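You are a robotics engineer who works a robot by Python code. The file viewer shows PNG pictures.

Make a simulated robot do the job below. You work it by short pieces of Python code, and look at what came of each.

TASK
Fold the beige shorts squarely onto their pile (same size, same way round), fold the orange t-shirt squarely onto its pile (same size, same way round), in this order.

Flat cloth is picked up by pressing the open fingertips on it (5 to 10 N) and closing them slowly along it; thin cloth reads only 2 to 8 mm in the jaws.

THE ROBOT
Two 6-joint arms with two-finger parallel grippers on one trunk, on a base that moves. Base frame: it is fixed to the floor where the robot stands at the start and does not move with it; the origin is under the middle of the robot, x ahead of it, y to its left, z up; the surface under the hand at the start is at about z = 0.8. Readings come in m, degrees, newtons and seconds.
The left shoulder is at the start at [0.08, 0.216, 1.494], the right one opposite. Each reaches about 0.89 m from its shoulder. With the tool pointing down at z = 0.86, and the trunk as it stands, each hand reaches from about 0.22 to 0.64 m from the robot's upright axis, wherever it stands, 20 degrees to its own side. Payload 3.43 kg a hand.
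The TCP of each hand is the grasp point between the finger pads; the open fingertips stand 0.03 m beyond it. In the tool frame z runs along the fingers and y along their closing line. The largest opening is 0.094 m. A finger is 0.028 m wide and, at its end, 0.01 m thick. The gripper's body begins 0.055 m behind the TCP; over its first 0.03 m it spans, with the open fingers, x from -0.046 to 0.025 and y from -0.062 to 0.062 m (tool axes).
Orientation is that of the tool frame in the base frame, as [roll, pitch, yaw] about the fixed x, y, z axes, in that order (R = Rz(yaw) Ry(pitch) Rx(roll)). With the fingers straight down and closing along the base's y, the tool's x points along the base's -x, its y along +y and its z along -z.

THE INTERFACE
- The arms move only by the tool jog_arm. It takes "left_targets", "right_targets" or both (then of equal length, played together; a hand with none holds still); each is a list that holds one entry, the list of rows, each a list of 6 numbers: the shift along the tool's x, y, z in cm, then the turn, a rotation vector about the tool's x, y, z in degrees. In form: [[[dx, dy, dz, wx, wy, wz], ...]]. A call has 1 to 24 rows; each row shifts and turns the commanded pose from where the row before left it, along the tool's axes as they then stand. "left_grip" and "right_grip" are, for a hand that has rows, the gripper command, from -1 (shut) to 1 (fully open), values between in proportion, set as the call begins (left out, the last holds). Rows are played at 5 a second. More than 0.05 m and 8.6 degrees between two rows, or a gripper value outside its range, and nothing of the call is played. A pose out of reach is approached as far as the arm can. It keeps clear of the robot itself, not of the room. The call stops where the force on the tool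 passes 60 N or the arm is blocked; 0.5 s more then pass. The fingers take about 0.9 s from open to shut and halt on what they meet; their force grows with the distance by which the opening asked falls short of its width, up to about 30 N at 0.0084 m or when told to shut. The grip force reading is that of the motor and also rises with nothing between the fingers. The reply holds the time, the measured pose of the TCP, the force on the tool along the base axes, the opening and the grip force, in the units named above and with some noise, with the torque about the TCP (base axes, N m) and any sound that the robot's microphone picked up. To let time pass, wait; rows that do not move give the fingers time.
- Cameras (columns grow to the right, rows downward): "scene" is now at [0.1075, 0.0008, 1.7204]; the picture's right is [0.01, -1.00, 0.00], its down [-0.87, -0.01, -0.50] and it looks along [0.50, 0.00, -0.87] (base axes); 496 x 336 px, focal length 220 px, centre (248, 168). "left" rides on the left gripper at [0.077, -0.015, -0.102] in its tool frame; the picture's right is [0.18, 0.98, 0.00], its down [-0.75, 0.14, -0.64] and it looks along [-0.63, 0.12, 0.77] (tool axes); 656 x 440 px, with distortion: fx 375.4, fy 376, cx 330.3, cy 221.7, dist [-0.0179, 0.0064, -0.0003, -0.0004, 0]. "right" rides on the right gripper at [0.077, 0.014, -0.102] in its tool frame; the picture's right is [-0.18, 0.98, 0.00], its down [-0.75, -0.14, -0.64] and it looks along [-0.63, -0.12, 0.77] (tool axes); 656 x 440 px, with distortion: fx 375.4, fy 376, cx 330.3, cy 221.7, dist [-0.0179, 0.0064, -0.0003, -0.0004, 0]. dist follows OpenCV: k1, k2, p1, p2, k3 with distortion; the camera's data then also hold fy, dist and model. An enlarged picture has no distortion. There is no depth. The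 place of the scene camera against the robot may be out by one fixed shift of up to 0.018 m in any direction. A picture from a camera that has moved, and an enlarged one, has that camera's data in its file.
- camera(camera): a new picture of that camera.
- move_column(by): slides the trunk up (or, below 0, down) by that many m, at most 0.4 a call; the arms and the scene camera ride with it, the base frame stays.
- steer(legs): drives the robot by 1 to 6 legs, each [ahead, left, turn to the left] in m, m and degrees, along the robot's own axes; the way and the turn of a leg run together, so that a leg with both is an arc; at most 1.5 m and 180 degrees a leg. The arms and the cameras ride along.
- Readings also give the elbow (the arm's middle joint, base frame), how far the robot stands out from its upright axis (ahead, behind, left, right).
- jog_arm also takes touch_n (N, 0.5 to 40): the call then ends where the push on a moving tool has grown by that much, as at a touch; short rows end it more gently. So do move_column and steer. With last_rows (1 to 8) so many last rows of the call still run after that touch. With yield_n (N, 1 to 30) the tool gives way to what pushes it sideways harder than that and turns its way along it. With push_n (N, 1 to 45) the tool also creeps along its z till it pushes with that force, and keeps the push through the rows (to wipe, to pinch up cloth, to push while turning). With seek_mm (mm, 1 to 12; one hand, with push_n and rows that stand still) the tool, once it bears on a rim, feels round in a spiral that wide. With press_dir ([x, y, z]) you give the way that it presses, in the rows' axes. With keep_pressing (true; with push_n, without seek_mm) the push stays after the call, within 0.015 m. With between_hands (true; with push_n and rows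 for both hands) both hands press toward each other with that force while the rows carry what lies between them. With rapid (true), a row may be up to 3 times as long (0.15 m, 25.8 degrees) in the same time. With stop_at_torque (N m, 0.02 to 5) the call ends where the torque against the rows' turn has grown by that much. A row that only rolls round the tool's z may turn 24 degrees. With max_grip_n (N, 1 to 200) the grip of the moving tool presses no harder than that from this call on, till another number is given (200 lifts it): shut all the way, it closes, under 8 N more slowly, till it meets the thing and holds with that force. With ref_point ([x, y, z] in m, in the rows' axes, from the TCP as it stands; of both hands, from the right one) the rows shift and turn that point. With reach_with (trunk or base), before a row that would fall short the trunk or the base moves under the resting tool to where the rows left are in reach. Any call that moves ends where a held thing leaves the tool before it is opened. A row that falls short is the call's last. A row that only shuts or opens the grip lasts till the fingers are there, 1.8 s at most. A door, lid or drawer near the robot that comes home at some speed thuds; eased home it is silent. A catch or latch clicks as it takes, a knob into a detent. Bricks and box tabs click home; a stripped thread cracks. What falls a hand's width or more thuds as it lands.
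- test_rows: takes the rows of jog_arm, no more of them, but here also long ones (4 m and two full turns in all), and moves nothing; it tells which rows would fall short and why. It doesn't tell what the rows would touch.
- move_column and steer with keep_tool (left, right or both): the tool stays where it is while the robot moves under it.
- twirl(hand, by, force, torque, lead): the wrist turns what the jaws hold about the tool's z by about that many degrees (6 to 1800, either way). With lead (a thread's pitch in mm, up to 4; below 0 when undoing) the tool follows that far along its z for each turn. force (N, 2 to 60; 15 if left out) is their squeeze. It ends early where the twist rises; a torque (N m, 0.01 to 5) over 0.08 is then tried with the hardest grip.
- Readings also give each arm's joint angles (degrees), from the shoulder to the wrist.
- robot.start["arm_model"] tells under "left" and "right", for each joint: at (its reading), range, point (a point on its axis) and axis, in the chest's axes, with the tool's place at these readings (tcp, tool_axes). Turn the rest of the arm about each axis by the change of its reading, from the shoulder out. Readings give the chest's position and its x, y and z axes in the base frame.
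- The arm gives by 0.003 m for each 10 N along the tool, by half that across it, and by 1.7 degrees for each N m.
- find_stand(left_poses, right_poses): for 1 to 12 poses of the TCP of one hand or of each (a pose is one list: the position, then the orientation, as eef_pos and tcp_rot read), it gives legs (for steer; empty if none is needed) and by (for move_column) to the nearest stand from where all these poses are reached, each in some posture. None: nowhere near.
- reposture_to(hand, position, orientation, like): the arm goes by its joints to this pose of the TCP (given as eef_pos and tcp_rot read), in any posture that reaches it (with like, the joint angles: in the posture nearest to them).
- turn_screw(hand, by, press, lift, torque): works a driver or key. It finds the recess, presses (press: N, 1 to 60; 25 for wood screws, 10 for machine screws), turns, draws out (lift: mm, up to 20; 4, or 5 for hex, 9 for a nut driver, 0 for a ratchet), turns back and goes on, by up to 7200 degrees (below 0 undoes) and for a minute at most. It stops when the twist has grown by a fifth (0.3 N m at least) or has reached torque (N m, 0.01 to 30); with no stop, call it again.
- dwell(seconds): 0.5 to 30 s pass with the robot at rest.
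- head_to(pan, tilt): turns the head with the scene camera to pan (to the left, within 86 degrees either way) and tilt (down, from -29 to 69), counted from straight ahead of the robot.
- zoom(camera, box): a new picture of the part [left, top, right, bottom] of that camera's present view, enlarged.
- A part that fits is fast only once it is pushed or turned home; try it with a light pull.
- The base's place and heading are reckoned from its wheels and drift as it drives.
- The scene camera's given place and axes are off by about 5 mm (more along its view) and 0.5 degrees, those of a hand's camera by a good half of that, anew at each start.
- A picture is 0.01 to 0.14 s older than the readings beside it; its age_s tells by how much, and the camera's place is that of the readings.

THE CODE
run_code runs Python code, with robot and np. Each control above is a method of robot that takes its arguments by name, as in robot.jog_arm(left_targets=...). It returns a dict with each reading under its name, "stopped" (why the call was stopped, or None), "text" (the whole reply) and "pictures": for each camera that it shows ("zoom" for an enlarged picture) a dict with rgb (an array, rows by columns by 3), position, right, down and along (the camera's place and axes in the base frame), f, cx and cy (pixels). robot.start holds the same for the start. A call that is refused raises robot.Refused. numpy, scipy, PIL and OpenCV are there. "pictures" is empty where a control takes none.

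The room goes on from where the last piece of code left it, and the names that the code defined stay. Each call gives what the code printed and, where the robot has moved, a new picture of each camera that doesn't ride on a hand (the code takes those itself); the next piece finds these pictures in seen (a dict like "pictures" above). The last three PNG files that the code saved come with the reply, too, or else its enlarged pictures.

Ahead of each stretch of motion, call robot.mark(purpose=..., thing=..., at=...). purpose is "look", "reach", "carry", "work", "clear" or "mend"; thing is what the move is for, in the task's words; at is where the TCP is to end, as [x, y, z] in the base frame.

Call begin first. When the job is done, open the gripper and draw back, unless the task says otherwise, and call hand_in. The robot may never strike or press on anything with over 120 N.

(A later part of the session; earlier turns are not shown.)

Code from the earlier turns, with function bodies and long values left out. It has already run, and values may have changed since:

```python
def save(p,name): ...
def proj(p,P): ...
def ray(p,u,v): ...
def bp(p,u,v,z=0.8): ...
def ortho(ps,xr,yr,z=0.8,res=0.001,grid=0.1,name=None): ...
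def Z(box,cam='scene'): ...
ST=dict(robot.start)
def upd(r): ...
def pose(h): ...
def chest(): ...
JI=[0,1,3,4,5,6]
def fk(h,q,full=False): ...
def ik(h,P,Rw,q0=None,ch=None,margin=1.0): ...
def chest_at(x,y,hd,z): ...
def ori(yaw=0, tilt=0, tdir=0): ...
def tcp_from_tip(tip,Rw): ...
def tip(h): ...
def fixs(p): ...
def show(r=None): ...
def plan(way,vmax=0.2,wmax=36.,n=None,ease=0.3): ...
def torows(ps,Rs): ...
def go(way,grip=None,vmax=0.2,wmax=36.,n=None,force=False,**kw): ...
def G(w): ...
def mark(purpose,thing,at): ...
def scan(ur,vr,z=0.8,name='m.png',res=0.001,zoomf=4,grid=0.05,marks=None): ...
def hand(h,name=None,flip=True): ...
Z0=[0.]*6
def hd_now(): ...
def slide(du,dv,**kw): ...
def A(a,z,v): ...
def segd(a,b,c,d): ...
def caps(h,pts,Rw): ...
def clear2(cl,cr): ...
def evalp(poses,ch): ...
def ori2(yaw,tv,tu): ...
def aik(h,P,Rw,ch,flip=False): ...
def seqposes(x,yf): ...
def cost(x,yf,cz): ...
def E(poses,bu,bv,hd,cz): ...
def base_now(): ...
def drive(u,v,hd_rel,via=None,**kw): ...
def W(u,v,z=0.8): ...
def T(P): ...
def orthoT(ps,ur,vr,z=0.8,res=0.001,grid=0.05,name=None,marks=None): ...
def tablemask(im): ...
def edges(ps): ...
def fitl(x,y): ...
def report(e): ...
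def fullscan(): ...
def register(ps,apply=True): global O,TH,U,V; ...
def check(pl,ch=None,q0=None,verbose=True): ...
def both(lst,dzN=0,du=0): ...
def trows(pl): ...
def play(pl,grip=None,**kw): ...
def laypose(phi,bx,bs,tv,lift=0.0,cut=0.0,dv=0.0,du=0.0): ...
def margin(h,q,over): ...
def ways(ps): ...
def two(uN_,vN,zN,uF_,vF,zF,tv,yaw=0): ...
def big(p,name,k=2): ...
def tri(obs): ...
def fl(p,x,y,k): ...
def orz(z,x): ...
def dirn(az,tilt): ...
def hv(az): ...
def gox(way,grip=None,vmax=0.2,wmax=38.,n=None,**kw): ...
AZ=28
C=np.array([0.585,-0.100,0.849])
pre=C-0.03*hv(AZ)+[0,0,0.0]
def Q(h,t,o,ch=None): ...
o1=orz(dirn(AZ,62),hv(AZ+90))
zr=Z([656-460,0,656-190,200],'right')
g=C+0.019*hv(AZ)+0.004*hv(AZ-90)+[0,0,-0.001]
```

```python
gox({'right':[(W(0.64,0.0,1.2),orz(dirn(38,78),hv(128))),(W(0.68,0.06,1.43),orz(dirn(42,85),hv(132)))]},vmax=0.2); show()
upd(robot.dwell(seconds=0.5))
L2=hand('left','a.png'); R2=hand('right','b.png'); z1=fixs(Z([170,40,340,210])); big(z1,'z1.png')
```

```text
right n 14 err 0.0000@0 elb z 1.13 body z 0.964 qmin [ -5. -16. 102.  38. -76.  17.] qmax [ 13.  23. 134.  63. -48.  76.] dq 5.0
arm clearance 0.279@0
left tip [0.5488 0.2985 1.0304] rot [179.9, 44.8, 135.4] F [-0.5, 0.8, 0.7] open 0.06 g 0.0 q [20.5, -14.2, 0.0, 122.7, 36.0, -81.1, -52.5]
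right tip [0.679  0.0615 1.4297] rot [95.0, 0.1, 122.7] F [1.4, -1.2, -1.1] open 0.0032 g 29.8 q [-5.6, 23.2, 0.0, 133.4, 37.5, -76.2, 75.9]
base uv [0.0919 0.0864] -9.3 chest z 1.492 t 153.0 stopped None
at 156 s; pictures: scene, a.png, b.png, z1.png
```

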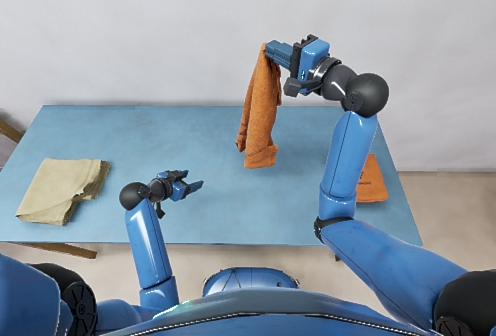

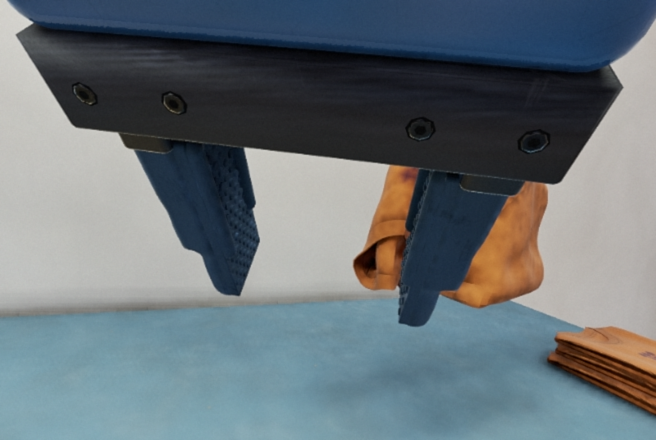

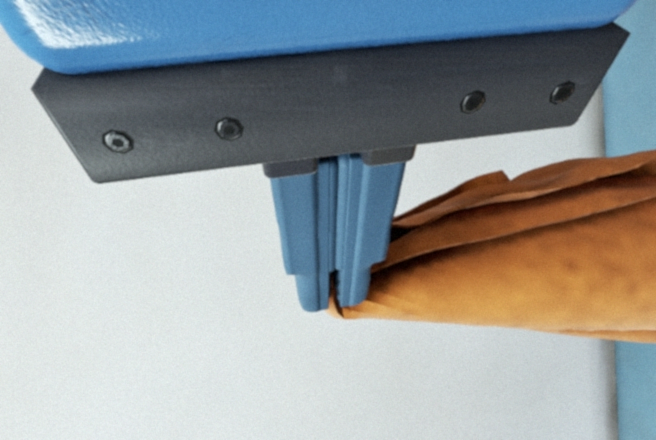

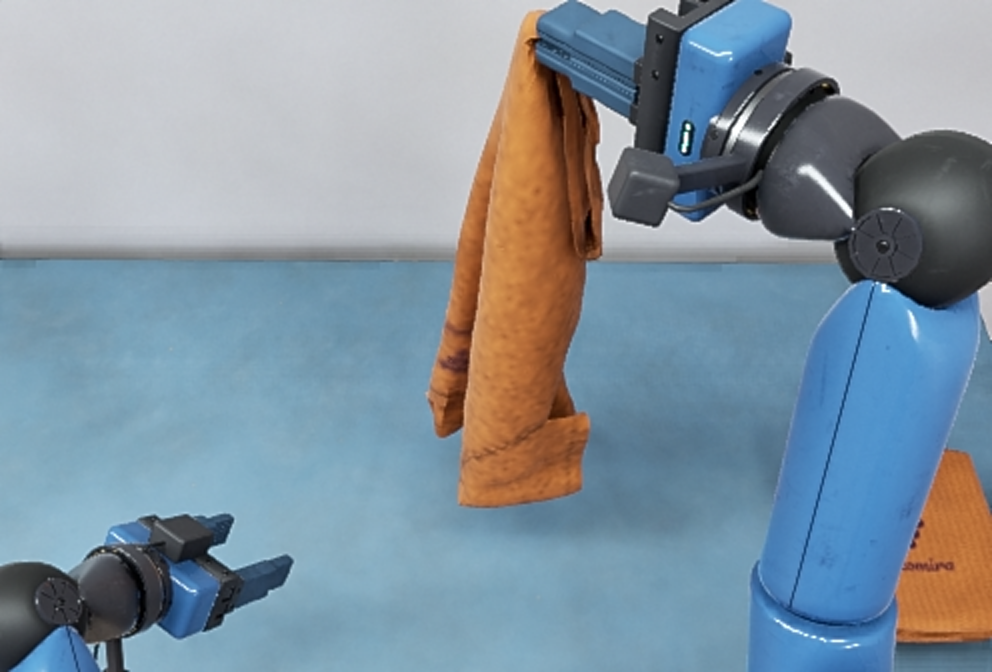

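```python
za=fixs(Z([245,55,305,115])); big(za,'z1.png')
zb=fixs(Z([225,120,295,175])); big(zb,'z2.png')
zl=Z([656-570,440-330,656-330,440-150],'left'); big({'rgb':zl['rgb'][::-1,::-1].copy()},'z3.png',1.6)
```

```text
at 157 s; pictures: z1.png, z2.png, z3.png
```

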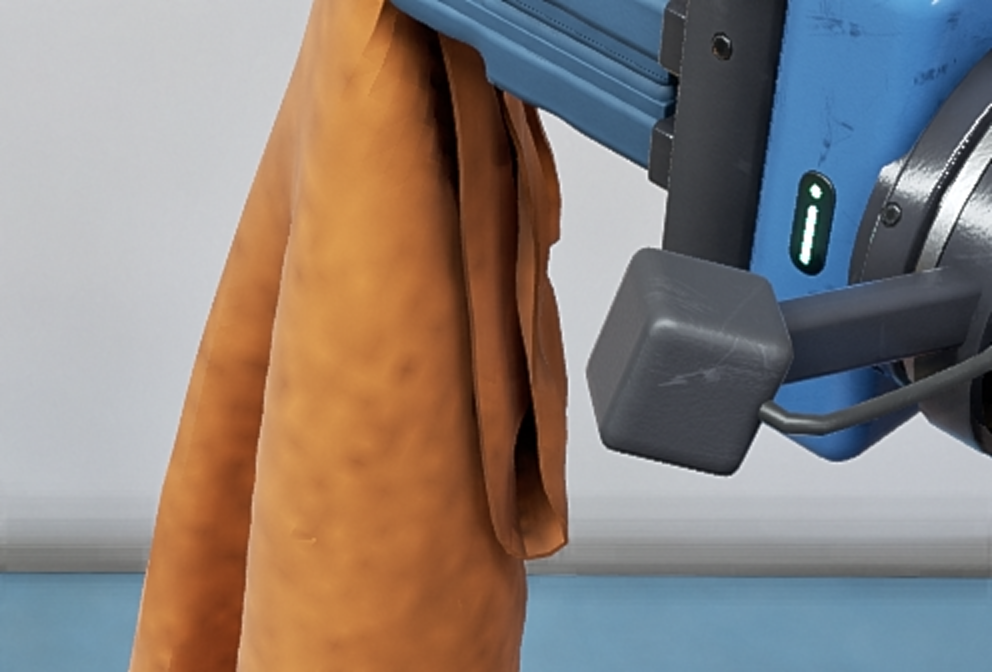

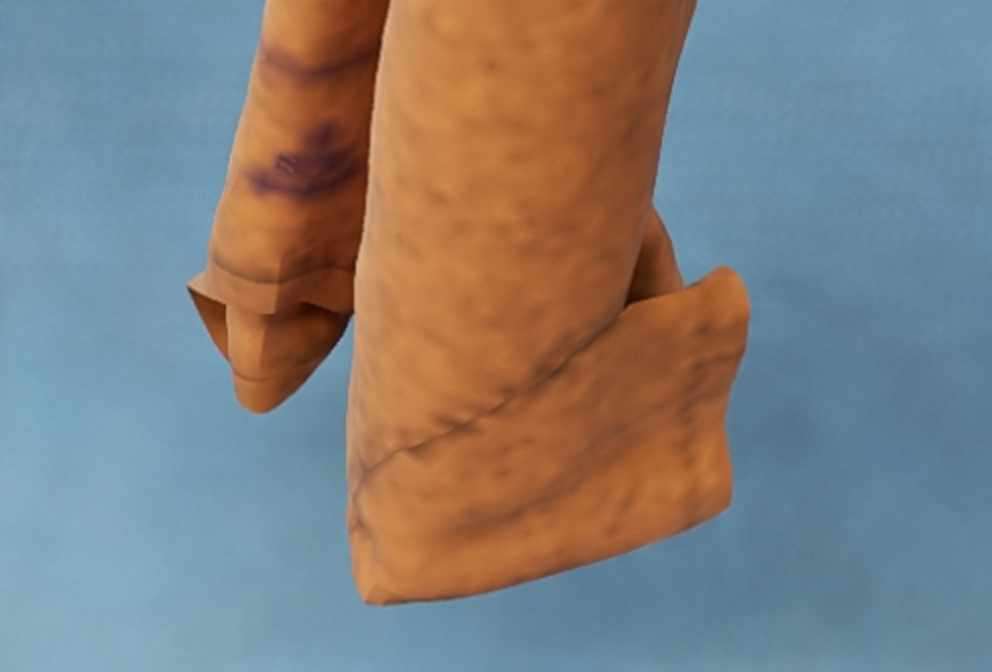

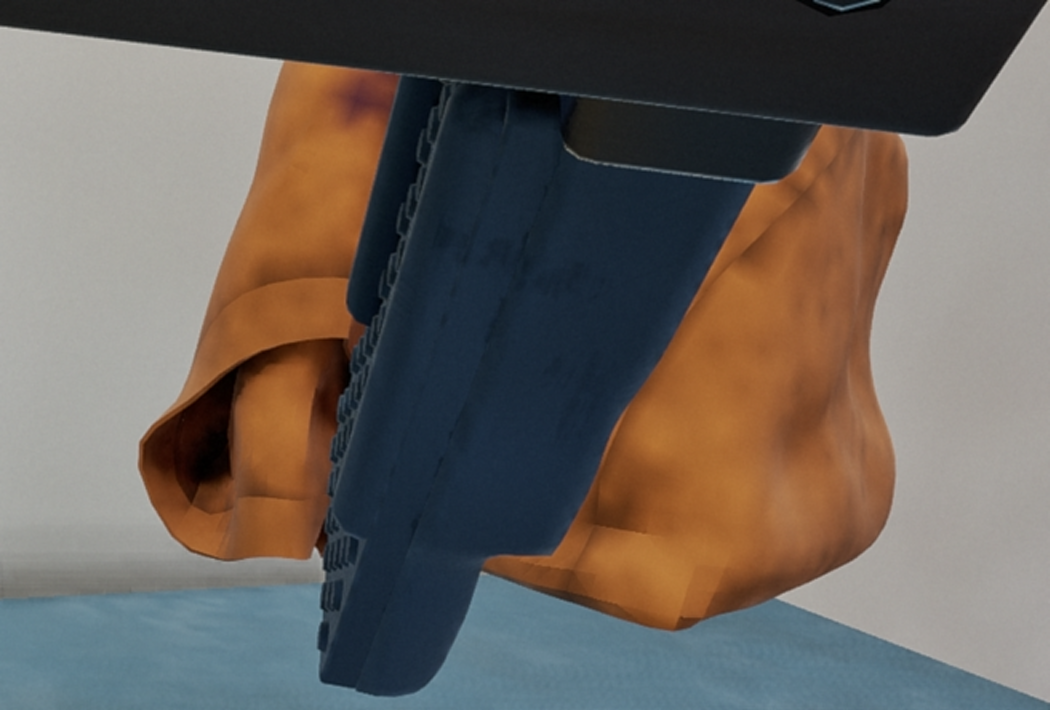

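```python
def onray(p,u,v,zs):
    for z in zs: 
        P=bp(p,u,v,z); print(z,T(P).round(3),'d',np.linalg.norm(P-tip('right')).round(3))
onray(za,535/2,555/2,[1.22,1.25,1.28,1.31])
print('far notch'); onray(za,552/2,255/2,[1.25,1.3,1.33])
for nm,a,b in(('shoulder',(375,602),(685,628)),('cuff top',(730,500),(885,535)),('cuff under',(735,272),(900,140)),('neck',(190,288),(140,450))):
    P,e=tri([(zb,a[0]/2,a[1]/2),fl(zl,*b,1.6)]); print(nm,T(P).round(3),e,np.linalg.norm(P-tip('right')).round(3))
zr=Z([0,100,330,330],'right'); big({'rgb':zr['rgb'][::-1,::-1].copy()},'z1.png',1.6)
for az in(-20,-40,-60):
  for t in((0.66,-0.05,1.45),(0.66,-0.15,1.45),(0.72,-0.1,1.45)):
    print(az,t,Q('right',W(*t),orz(dirn(az,85),hv(az+90))))
```

```text
1.22 [0.716 0.013 1.22 ] d 0.218
1.25 [0.685 0.019 1.25 ] d 0.184
1.28 [0.654 0.024 1.28 ] d 0.156
1.31 [0.623 0.03  1.31 ] d 0.136
far notch
1.25 [0.803 0.007 1.25 ] d 0.225
1.3 [0.739 0.017 1.3  ] d 0.149
1.33 [0.7   0.023 1.33 ] d 0.108
shoulder [0.617 0.1   0.981] [0.0001, 0.0001] 0.454
cuff top [ 0.648 -0.014  0.991] [0.0019, 0.0019] 0.446
cuff under [ 0.659 -0.004  1.094] [0.0035, 0.0035] 0.342
neck [0.734 0.163 0.988] [0.0009, 0.0009] 0.456
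-20 (0.66, -0.05, 1.45) ([-30.0, 25.0, 138.0, -50.0, -84.0, 103.0], 8.8, 1.18)
-20 (0.66, -0.15, 1.45) ([-12.0, 22.0, 145.0, -32.0, -84.0, 97.0], 1.9, 1.17)
-20 (0.72, -0.1, 1.45) ([-18.0, 27.0, 132.0, -39.0, -78.0, 103.0], 15.4, 1.19)
-40 (0.66, -0.05, 1.45) ([-36.0, 31.0, 124.0, -76.0, -89.0, 115.0], 23.1, 1.2)
-40 (0.66, -0.15, 1.45) ([-23.0, 26.0, 134.0, -62.0, -86.0, 108.0], 13.2, 1.18)
-40 (0.72, -0.1, 1.45) ([-26.0, 33.0, 119.0, -66.0, -83.0, 116.0], 28.4, 1.21)
-60 (0.66, -0.05, 1.45) ([-37.0, 39.0, 106.0, -93.0, -98.0, 125.0], 16.9, 1.23)
-60 (0.66, -0.15, 1.45) ([-26.0, 33.0, 118.0, -84.0, -92.0, 119.0], 22.6, 1.21)
-60 (0.72, -0.1, 1.45) ([-28.0, 41.0, 101.0, -85.0, -93.0, 128.0], 22.3, 1.24)
at 157 s; pictures: z1.png
```

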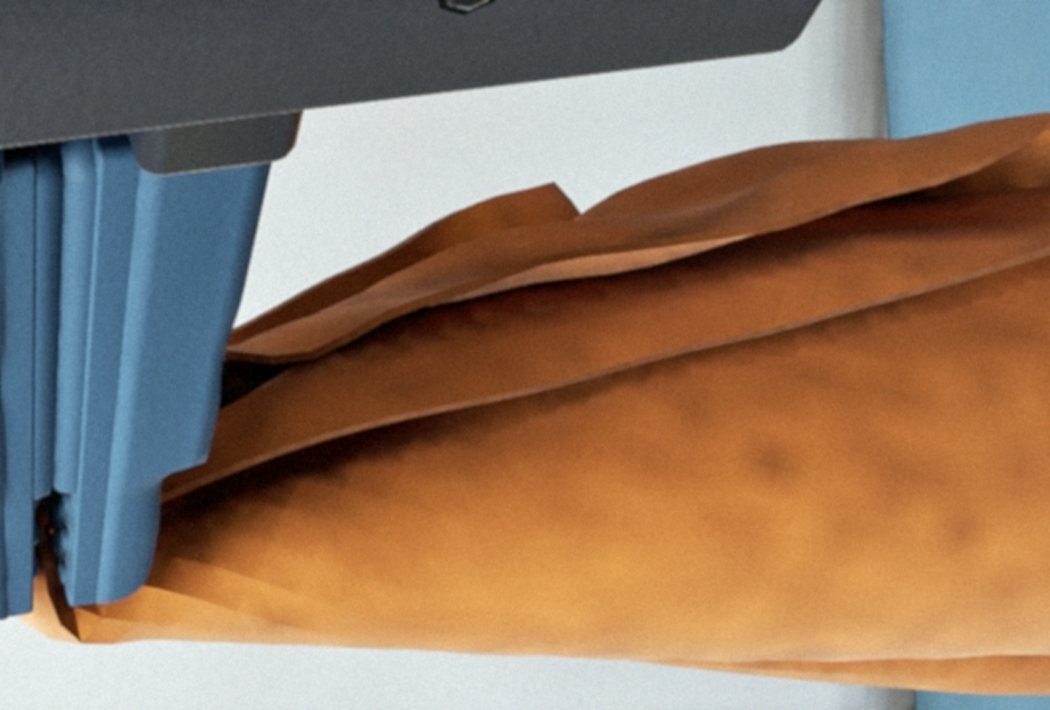

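```python
mark('reach','orange t-shirt',W(0.65,0.02,1.27))
gox({'right':[(W(0.69,0.02,1.44),orz(dirn(-5,85),hv(85))),(W(0.69,-0.03,1.45),orz(dirn(-52,85),hv(38)))],
     'left':[(W(0.55,0.24,1.15),orz(dirn(-42,68),[-0.5,0.4,-0.7])),(W(0.58,0.13,1.265),orz(dirn(-52,88),[0,0,-1]))]},grip={'left':G(0.045)},vmax=0.18,wmax=34); show()
upd(robot.dwell(seconds=0.5))
L2=hand('left','a.png'); R2=hand('right','b.png'); z1=fixs(Z([210,30,350,190])); big(z1,'z1.png')
```

```text
left n 16 err 0.0000@11 elb z 1.13 body z 1.055 qmin [  3. -17. 123.  36. -82. -54.] qmax [ 23.  -9. 134.  67. -62. -50.] dq 3.0
right n 16 err 0.0000@1 elb z 1.17 body z 1.375 qmin [-37.  22. 106. -86. -93.  76.] qmax [ -6.  39. 139.  38. -75. 126.] dq 11.0
arm clearance 0.045@16
left tip [0.5806 0.131  1.2661] rot [-177.4, 88.2, 121.4] F [-1.6, 0.9, 1.6] open 0.045 g 0.0 q [2.8, -8.8, 0.0, 132.5, 66.9, -62.4, -49.9]
right tip [ 0.6899 -0.0298  1.4504] rot [95.0, 0.0, 28.7] F [0.5, -1.3, -2.7] open 0.003 g 30.5 q [-37.0, 39.0, 0.0, 105.7, -86.2, -93.5, 125.4]
base uv [0.092  0.0864] -9.3 chest z 1.492 t 161.1 stopped None
at 164 s; pictures: scene, a.png, b.png, z1.png
```

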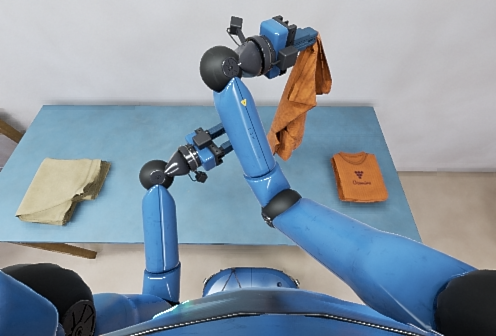

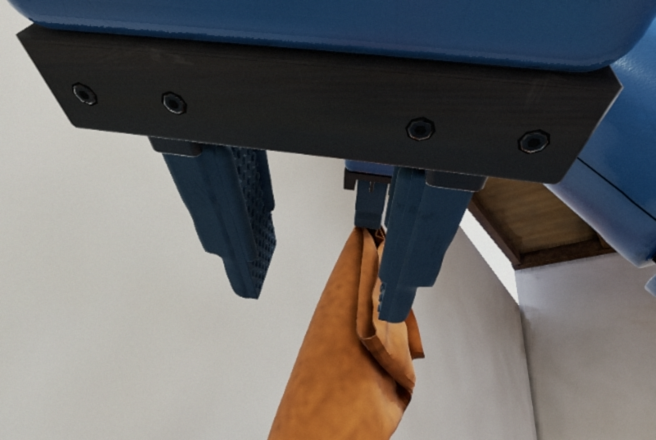

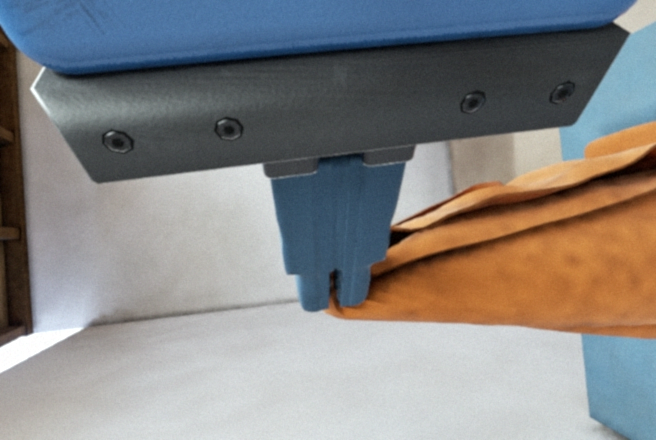

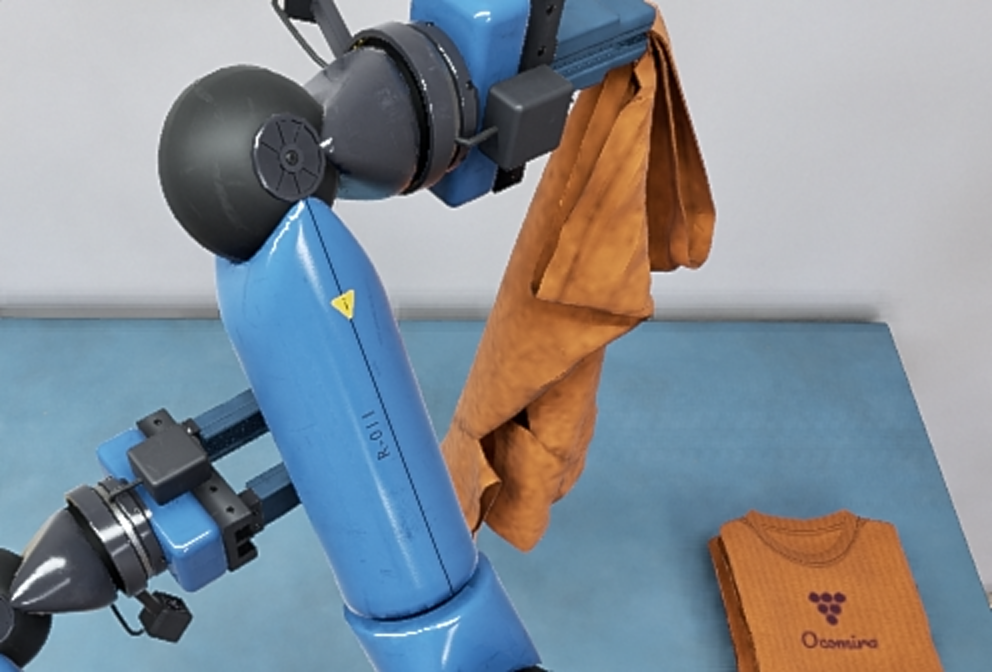

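```python
def ZF(box,cam):  # box in the upright (flipped) hand picture
    return Z([656-box[2],440-box[3],656-box[0],440-box[1]],cam)
def bigf(p,name,k=1.6): big({'rgb':p['rgb'][::-1,::-1].copy()},name,k)
za=fixs(Z([270,45,340,125])); big(za,'z1.png')
zl=ZF([270,220,480,440],'left'); bigf(zl,'z2.png')
print(za['rgb'].shape,zl['rgb'].shape)
```

```text
(336, 496, 3) (444, 656, 3)
at 164 s; pictures: z1.png, z2.png
```

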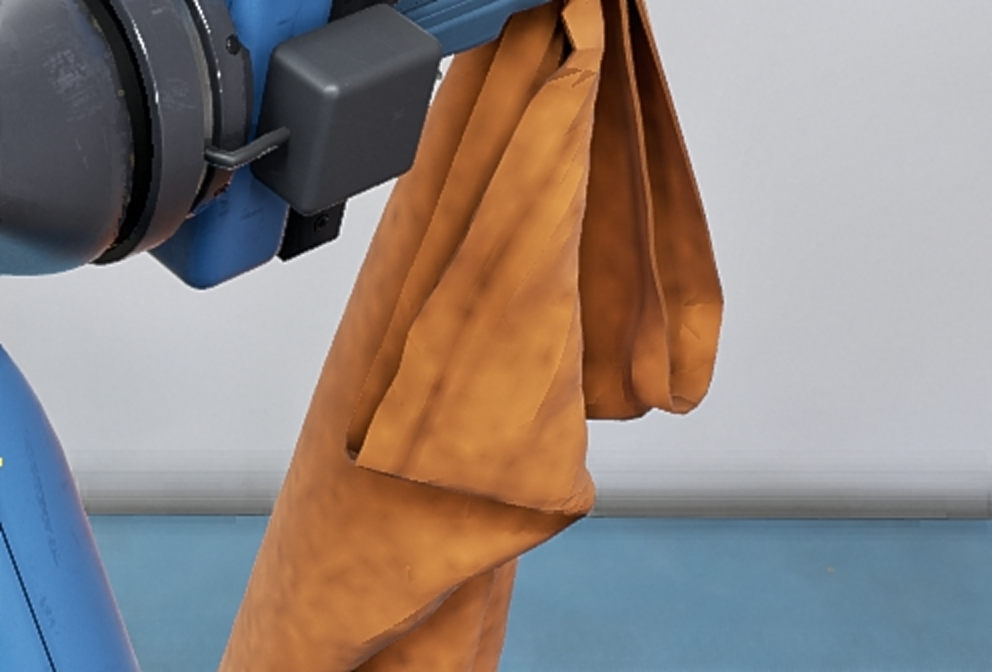

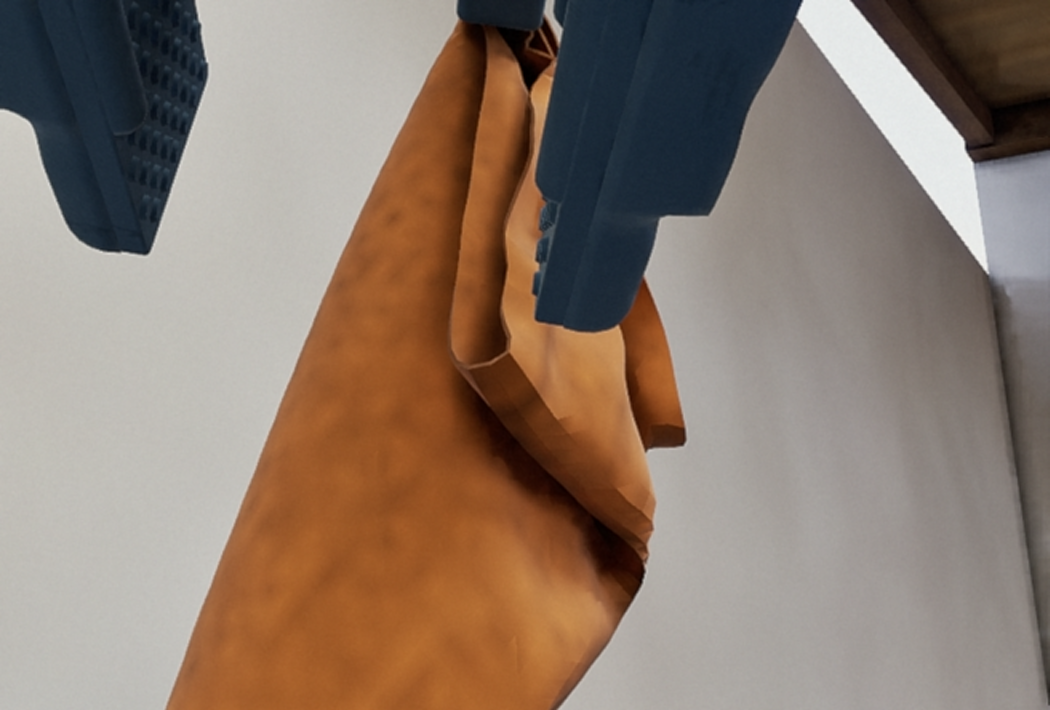

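```python
pts={}
for nm,a,b in(('corner back',(358,465),(510,352)),('corner front',(347,440),(453,350)),('seam end',(592,505),(650,545)),('hem up',(410,330),(507,258)),('other',(690,410),(683,440))):
    P,e=tri([(za,a[0]/2,a[1]/2),fl(zl,*b,1.6)]); pts[nm]=T(P); print(nm,T(P).round(3),e,np.linalg.norm(P-tip('right')).round(3))
```

```text
corner back [0.646 0.002 1.304] [0.0016, 0.0016] 0.156
corner front [0.659 0.005 1.304] [0.0029, 0.0029] 0.154
seam end [ 0.65  -0.077  1.285] [0.0022, 0.0022] 0.176
hem up [ 0.662 -0.011  1.34 ] [0.001, 0.001] 0.115
other [ 0.652 -0.098  1.321] [0.0016, 0.0016] 0.151
at 164 s; pictures: none, as the robot has not moved
```

```python
o2=orz(dirn(-82,90),[0,0,-1])
gox({'left':[(W(0.635,0.07,1.305),orz(dirn(-74,90),[0,0,-1])),(W(0.650,0.028,1.312),o2)]},grip={'left':G(0.036)},vmax=0.15); show()
zl=ZF([200,150,480,440],'left'); bigf(zl,'z2.png'); za=fixs(Z([260,45,340,125])); big(za,'z1.png')
```

```text
left n 7 err 0.0000@0 elb z 1.13 body z 1.161 qmin [ -5.  -9. 103.  67. -79. -56.] qmax [  3.  21. 132.  83. -62. -50.] dq 6.0
arm clearance 0.038@3
left tip [0.6496 0.0271 1.3124] rot [118.9, 89.9, 27.5] F [2.0, 1.5, 0.5] open 0.036 g 0.1 q [-5.5, 21.0, 0.0, 102.7, 82.4, -78.9, -55.6]
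right tip [ 0.6899 -0.0297  1.4504] rot [95.0, 0.0, 28.8] F [1.1, -0.8, -2.5] open 0.003 g 30.2 q [-37.0, 38.9, 0.0, 105.8, -86.1, -93.4, 125.3]
base uv [0.092  0.0864] -9.3 chest z 1.492 t 166.2 stopped None
at 168 s; pictures: scene, z2.png, z1.png
```

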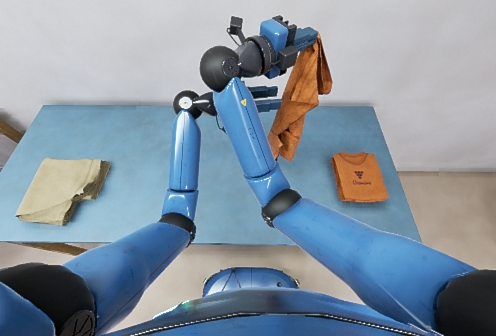

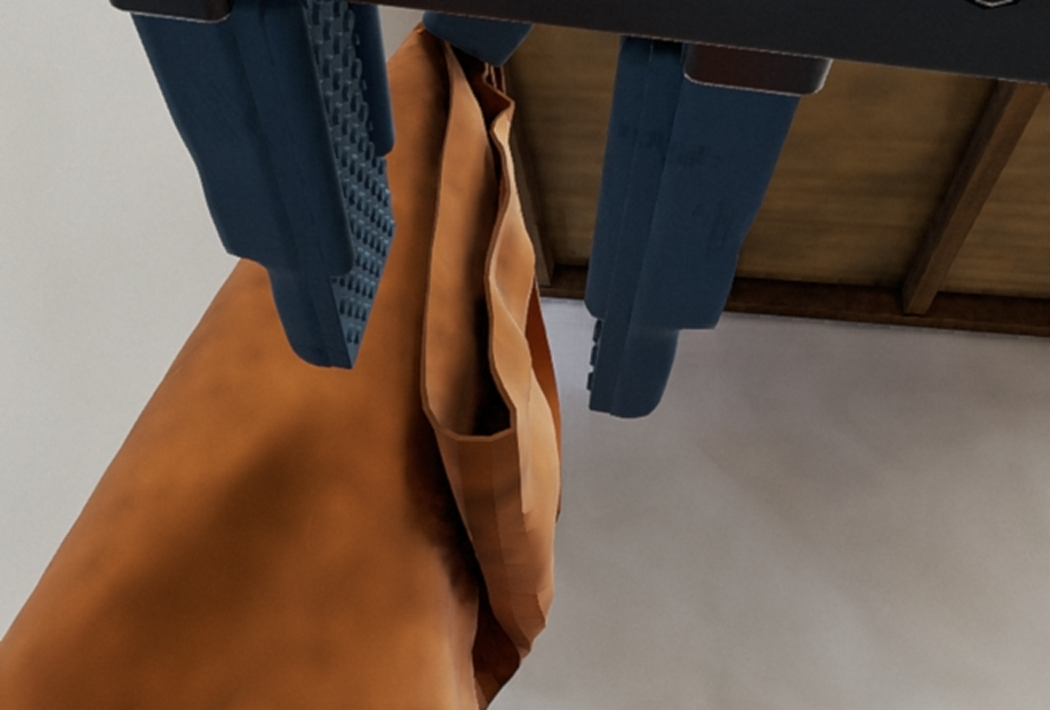

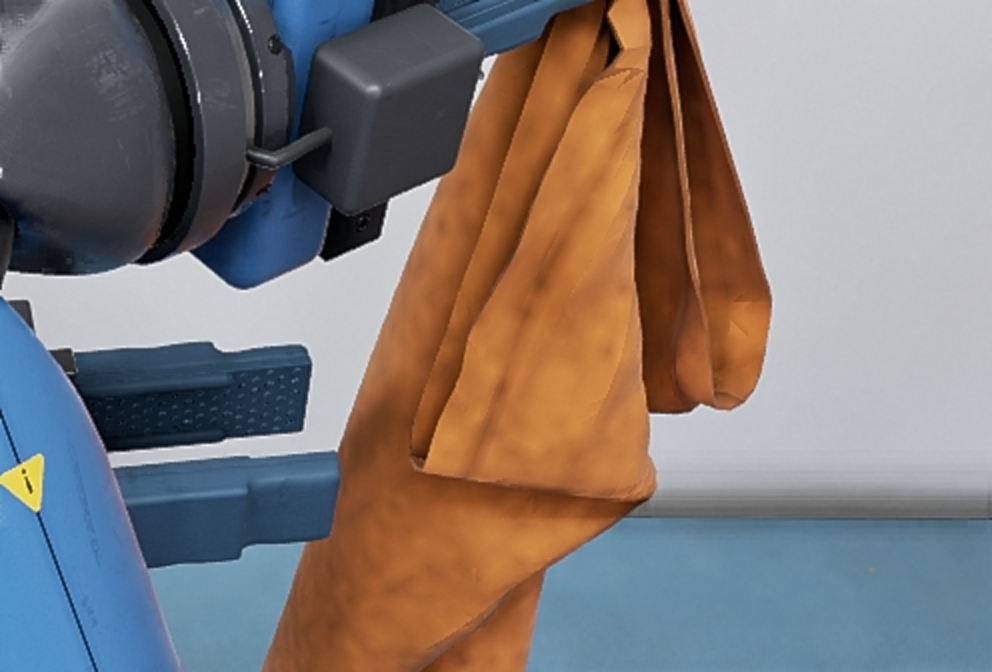

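```python
gox({'left':[(W(0.655,-0.024,1.313),o2)]},vmax=0.1)
r=upd(robot.jog_arm(left_targets=[[Z0]],left_grip=-1)); print(ST['left_opening'],ST['left_gripper_force'])
L2=hand('left','a.png')
if ST['left_opening']>0.0008:
    mark('work','orange t-shirt',W(0.72,0.12,1.42))
    gox({'right':[(W(0.70,-0.095,1.415),orz(dirn(-20,85),hv(70))),(W(0.70,-0.135,1.355),orz(dirn(12,82),hv(102)))]},vmax=0.15,wmax=36); show()
    z1=fixs(Z([210,30,390,200])); big(z1,'z1.png')
```

```text
left n 5 err 0.0000@3 elb z 1.17 body z 1.202 qmin [-12.  21. 100.  79. -79. -56.] qmax [ -5.  23. 103.  82. -73. -56.] dq 2.0
arm clearance 0.026@5
0.0025 29.8
right n 11 err 0.0000@11 elb z 1.14 body z 1.305 qmin [-37.  11. 106. -86. -93.  77.] qmax [ 10.  39. 139.  24. -67. 125.] dq 14.0
arm clearance 0.027@0
left tip [ 0.6555 -0.024   1.3129] rot [150.9, 89.9, 59.6] F [1.4, 1.4, 0.9] open 0.0025 g 30.0 q [-11.8, 22.9, 0.0, 99.9, 78.9, -73.4, -55.6]
right tip [ 0.7001 -0.1357  1.3559] rot [97.9, 0.2, 92.3] F [0.7, 1.9, -1.5] open 0.003 g 30.0 q [10.2, 10.6, 0.0, 136.3, 23.6, -67.2, 77.0]
base uv [0.092  0.0864] -9.3 chest z 1.4921 t 176.9 stopped None
at 178 s; pictures: scene, a.png, z1.png
```

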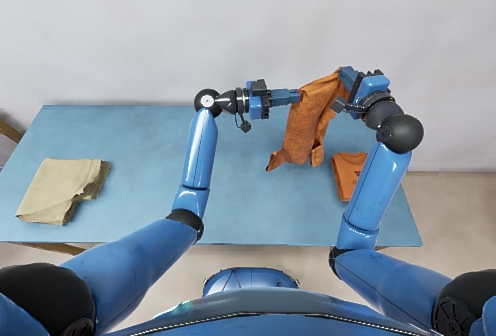

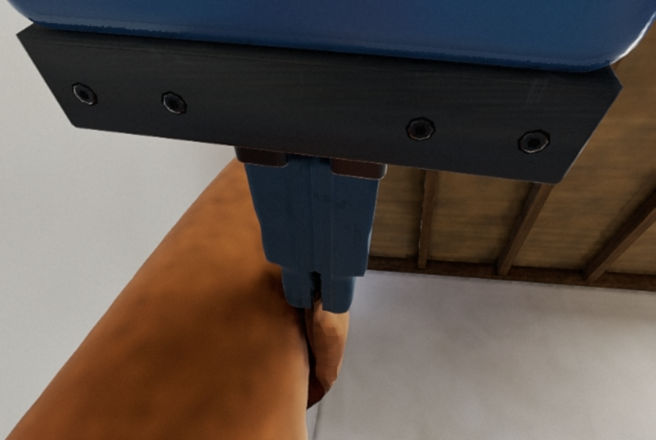

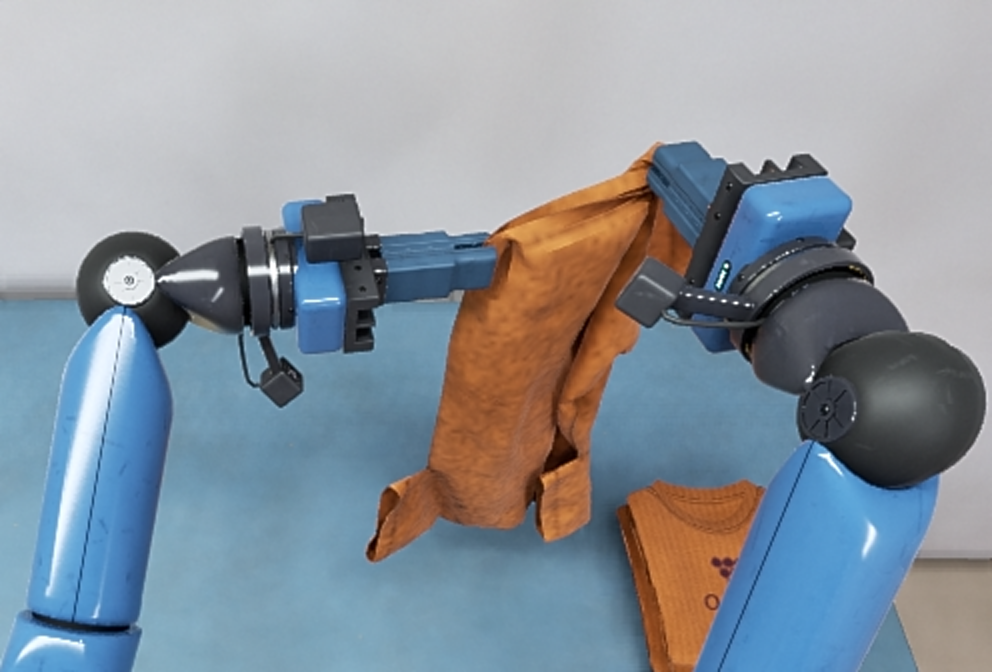

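```python
r=upd(robot.jog_arm(right_targets=[[Z0,[0,0,-0.5,0,0,0],[0,0,-1.5,0,0,0]]],right_grip=G(0.04)))
gox({'left':[(W(0.69,0.05,1.39),orz(dirn(-50,88),[0.5,0.6,-0.7])),(W(0.72,0.13,1.44),orz(dirn(-15,85),hv(75)))],
     'right':[(W(0.63,-0.15,1.24),orz(dirn(30,86),[-0.4,0.6,-0.7])),(W(0.61,-0.07,1.10),orz(dirn(55,90),[0,0,-1]))]},vmax=0.18,wmax=38); show()
upd(robot.dwell(seconds=1.0))
R2=hand('right','b.png'); L2=hand('left','a.png'); z1=fixs(Z([160,30,340,200])); big(z1,'z1.png')
```

```text
left n 16 err 0.0000@0 elb z 1.16 body z 1.203 qmin [-19.  20. 100.  -4. -74. -88.] qmax [-11.  25. 132.  79. -65. -56.] dq 7.0
right n 16 err 0.0000@1 elb z 1.13 body z 0.990 qmin [ 12.  -6.  95.  25. -79. -88.] qmax [ 30.   9. 140.  90. -61.  77.] dq 13.0
arm clearance 0.097@0
left tip [0.7202 0.1307 1.44  ] rot [94.8, -0.1, 65.9] F [-2.0, 1.1, 0.1] open 0.0025 g 30.5 q [-19.2, 25.3, 0.0, 132.5, -4.6, -72.6, -88.4]
right tip [ 0.6095 -0.0697  1.0994] rot [33.5, 89.8, 79.3] F [2.3, -1.4, -0.2] open 0.04 g 0.0 q [23.7, -3.4, 0.0, 94.8, 89.9, -78.9, -88.5]
base uv [0.0919 0.0864] -9.3 chest z 1.4921 t 188.2 stopped None
at 190 s; pictures: scene, b.png, a.png, z1.png
```

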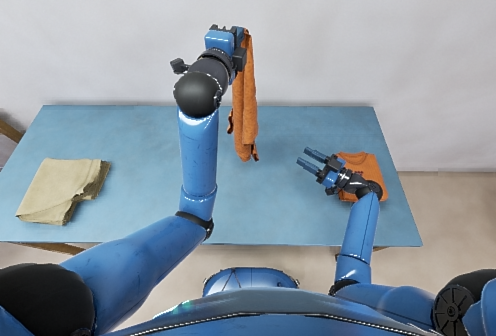

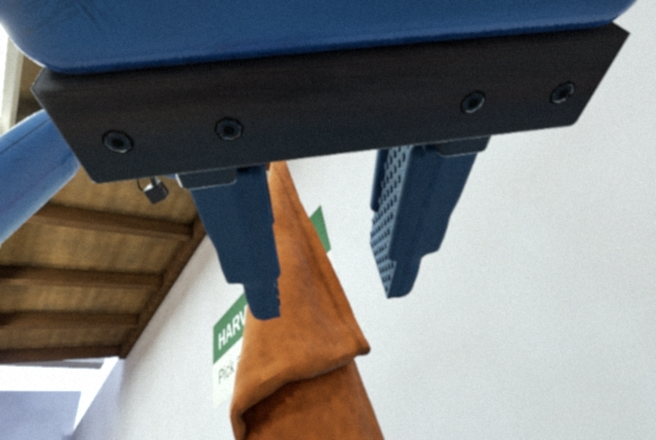

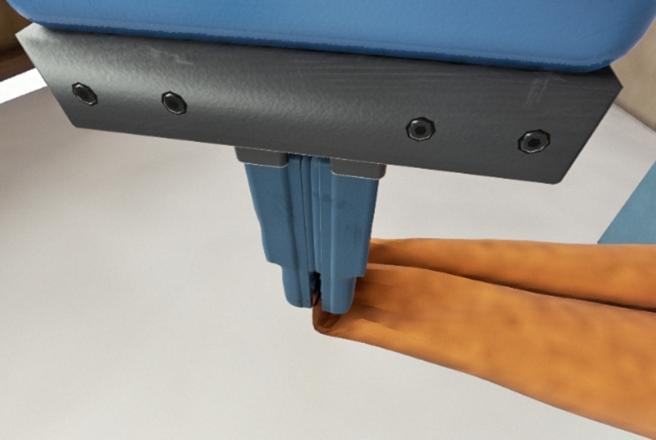

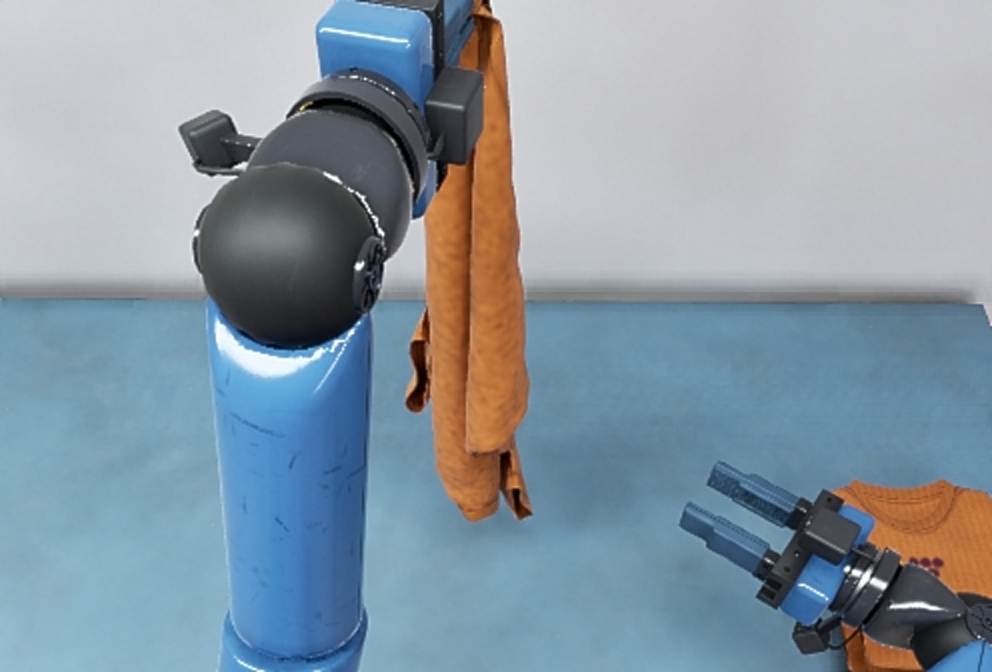

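```python
za=fixs(Z([220,100,280,170])); big(za,'z1.png')
zr=ZF([200,240,420,440],'right'); bigf(zr,'z2.png')
```

```text
at 190 s; pictures: z1.png, z2.png
```

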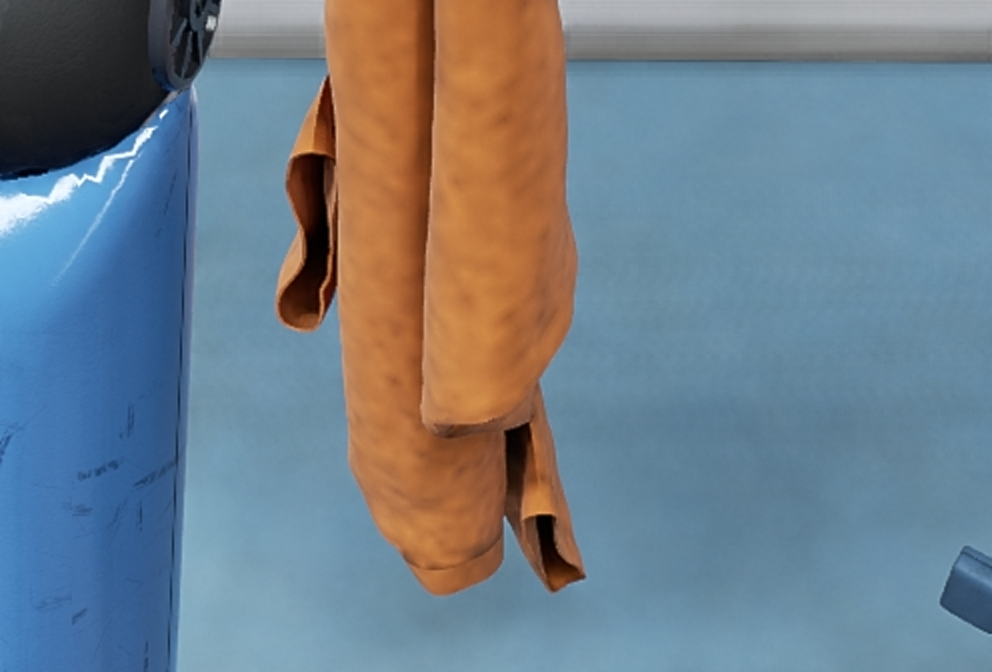

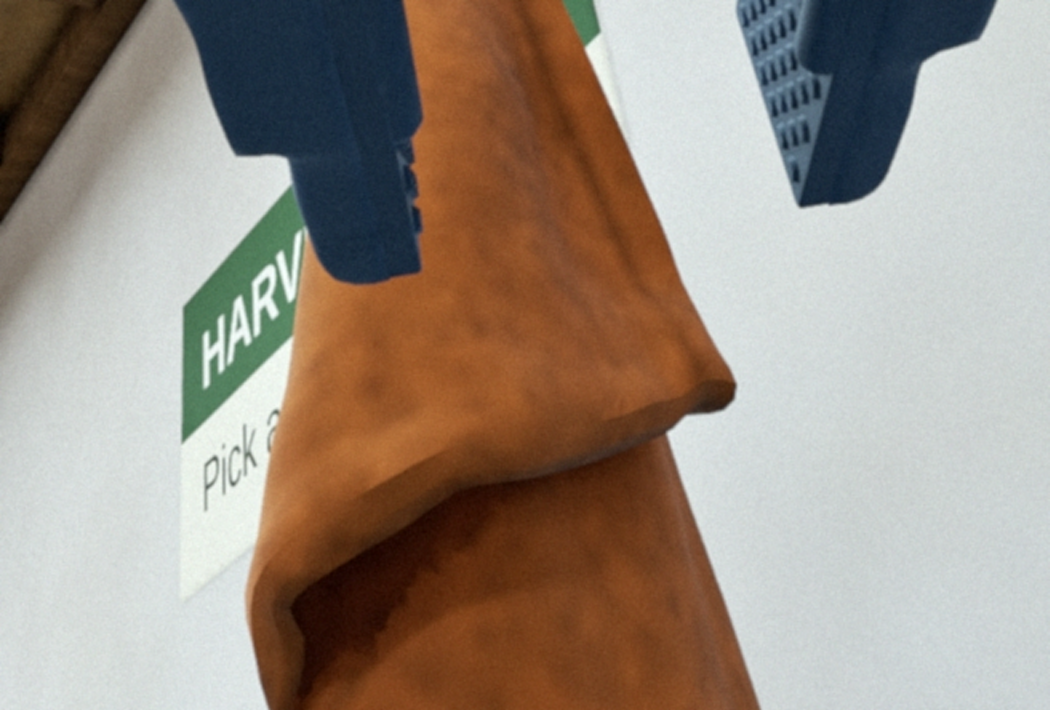

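```python
for nm,a,b in(('corner',(576,258),(735,392)),('corner alt',(567,200),(735,392)),('seam mid',(545,375),(455,470)),('bend',(428,425),(255,600))):
    P,e=tri([(za,a[0]/2,a[1]/2),fl(zr,*b,1.6)]); print(nm,T(P).round(3),e,np.linalg.norm(P-tip('left')).round(3))
for az in(-80,-100,-115):
  for t in((0.64,0.05,1.44),(0.60,0.0,1.44),(0.56,0.05,1.44)):
    print(az,t,Q('left',W(*t),orz(dirn(az,85),hv(az+90))))
```

```text
corner [0.729 0.058 1.118] [0.0191, 0.0191] 0.33
corner alt [0.744 0.066 1.126] [0.0132, 0.0132] 0.321
seam mid [0.672 0.077 1.112] [0.0103, 0.0103] 0.335
bend [0.652 0.123 1.104] [0.0056, 0.0056] 0.342
-80 (0.64, 0.05, 1.44) ([-3.0, 34.0, 115.0, 76.0, -87.0, -121.0], 27.5, 1.21)
-80 (0.6, 0.0, 1.44) ([-10.0, 30.0, 122.0, 69.0, -85.0, -116.0], 25.2, 1.2)
-80 (0.56, 0.05, 1.44) ([-4.0, 26.0, 131.0, 75.0, -89.0, -112.0], 16.0, 1.18)
-100 (0.64, 0.05, 1.44) ([-2.0, 42.0, 96.0, 92.0, -99.0, -132.0], 16.3, 1.25)
-100 (0.6, 0.0, 1.44) ([-9.0, 38.0, 104.0, 88.0, -95.0, -128.0], 20.3, 1.23)
-100 (0.56, 0.05, 1.44) ([-3.0, 34.0, 114.0, 93.0, -98.0, -122.0], 17.0, 1.21)
-115 (0.64, 0.05, 1.44) ([-4.0, 50.0, 79.0, 100.0, -109.0, -140.0], 5.7, 1.29)
-115 (0.6, 0.0, 1.44) ([-10.0, 45.0, 89.0, 97.0, -104.0, -135.0], 10.6, 1.26)
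-115 (0.56, 0.05, 1.44) ([-5.0, 40.0, 101.0, 103.0, -107.0, -128.0], 8.4, 1.24)
at 190 s; pictures: none, as the robot has not moved
```

```python
d=ray(*fl(zr,735,392,1.6)); 
for s in(0.30,0.33,0.36,0.39): P=zr['position']+s*d; print(T(P).round(3),np.linalg.norm(P-tip('left')).round(3))
print(Q('right',W(0.60,-0.04,1.135),orz(dirn(88,90),[0,0,-1])),Q('right',W(0.60,0.07,1.135),orz(dirn(95,90),[0,0,-1])))
gox({'left':[(W(0.68,0.11,1.44),orz(dirn(-57,85),hv(33))),(W(0.62,0.10,1.44),orz(dirn(-100,85),hv(-10)))],
     'right':[(W(0.605,-0.06,1.11),orz(dirn(70,90),[0,0,-1])),(W(0.60,-0.045,1.125),orz(dirn(85,90),[0,0,-1]))]},vmax=0.15,wmax=32); show()
upd(robot.dwell(seconds=1.0))
R2=hand('right','b.png'); z1=fixs(Z([180,60,320,220])); big(z1,'z1.png')
```

```text
[0.723 0.029 1.119] 0.336
[0.743 0.049 1.129] 0.322
[0.764 0.069 1.139] 0.31
[0.784 0.088 1.148] 0.301
([19.0, 15.0, 79.0, 91.0, -107.0, -86.0], 7.9, 1.15) ([4.0, 16.0, 78.0, 91.0, -100.0, -87.0], 15.5, 1.15)
left n 15 err 0.0000@0 elb z 1.18 body z 1.385 qmin [ -19.   25.  101.   -4. -102. -129.] qmax [  4.  40. 133.  97. -73. -88.] dq 10.0
right n 15 err 0.0000@0 elb z 1.13 body z 0.989 qmin [  20.   -3.   80.   90. -105.  -88.] qmax [ 24.  13.  95.  91. -79. -87.] dq 2.0
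arm clearance 0.289@0
left tip [0.6196 0.1002 1.4401] rot [94.9, 0.1, -19.4] F [1.5, 1.4, 0.6] open 0.0025 g 29.8 q [3.3, 40.0, 0.0, 100.7, 97.2, -102.2, -129.1]
right tip [ 0.6003 -0.0448  1.1252] rot [-175.2, 89.9, -99.5] F [2.2, -3.3, 0.7] open 0.04 g 0.0 q [20.1, 13.1, 0.0, 79.6, 90.6, -105.2, -87.2]
base uv [0.092  0.0864] -9.3 chest z 1.4921 t 193.9 stopped None
at 196 s; pictures: scene, b.png, z1.png
```

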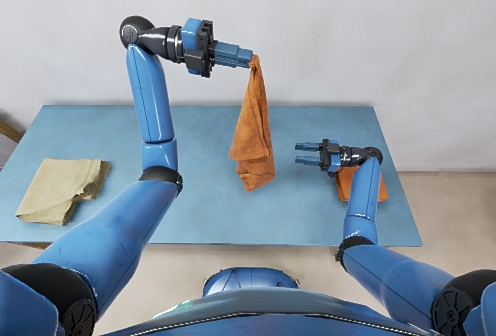

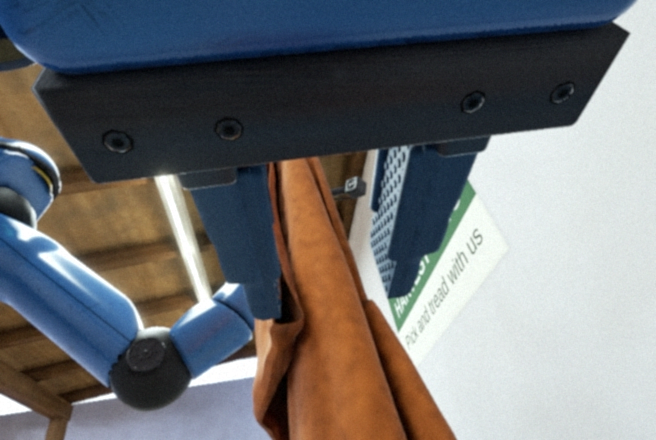

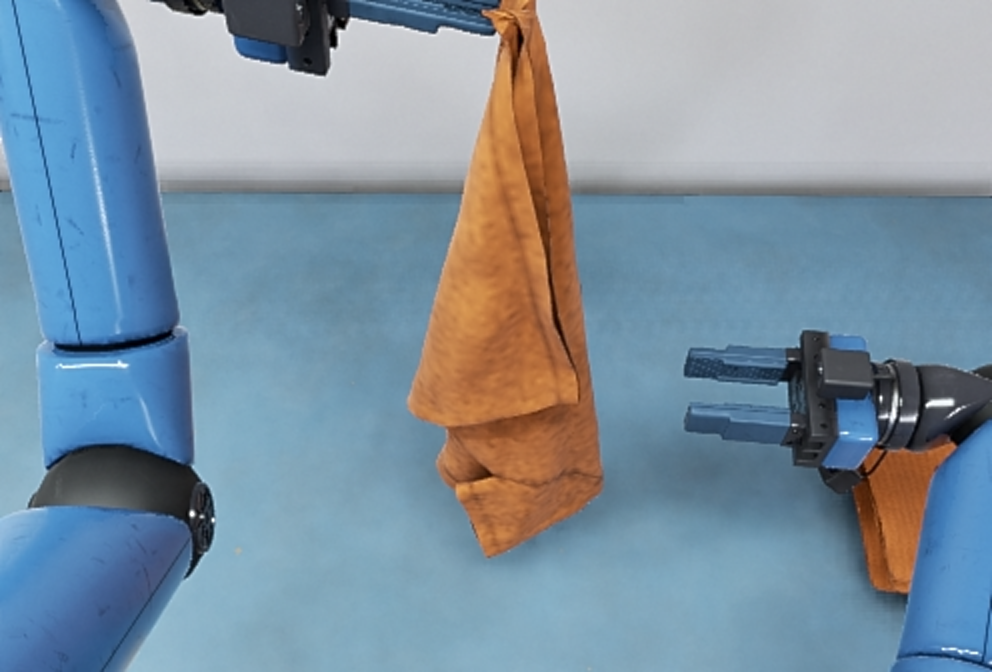

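```python
za=fixs(Z([222,120,292,170])); big(za,'z1.png')
zr=ZF([210,270,400,440],'right'); bigf(zr,'z2.png')
```

```text
at 196 s; pictures: z1.png, z2.png
```

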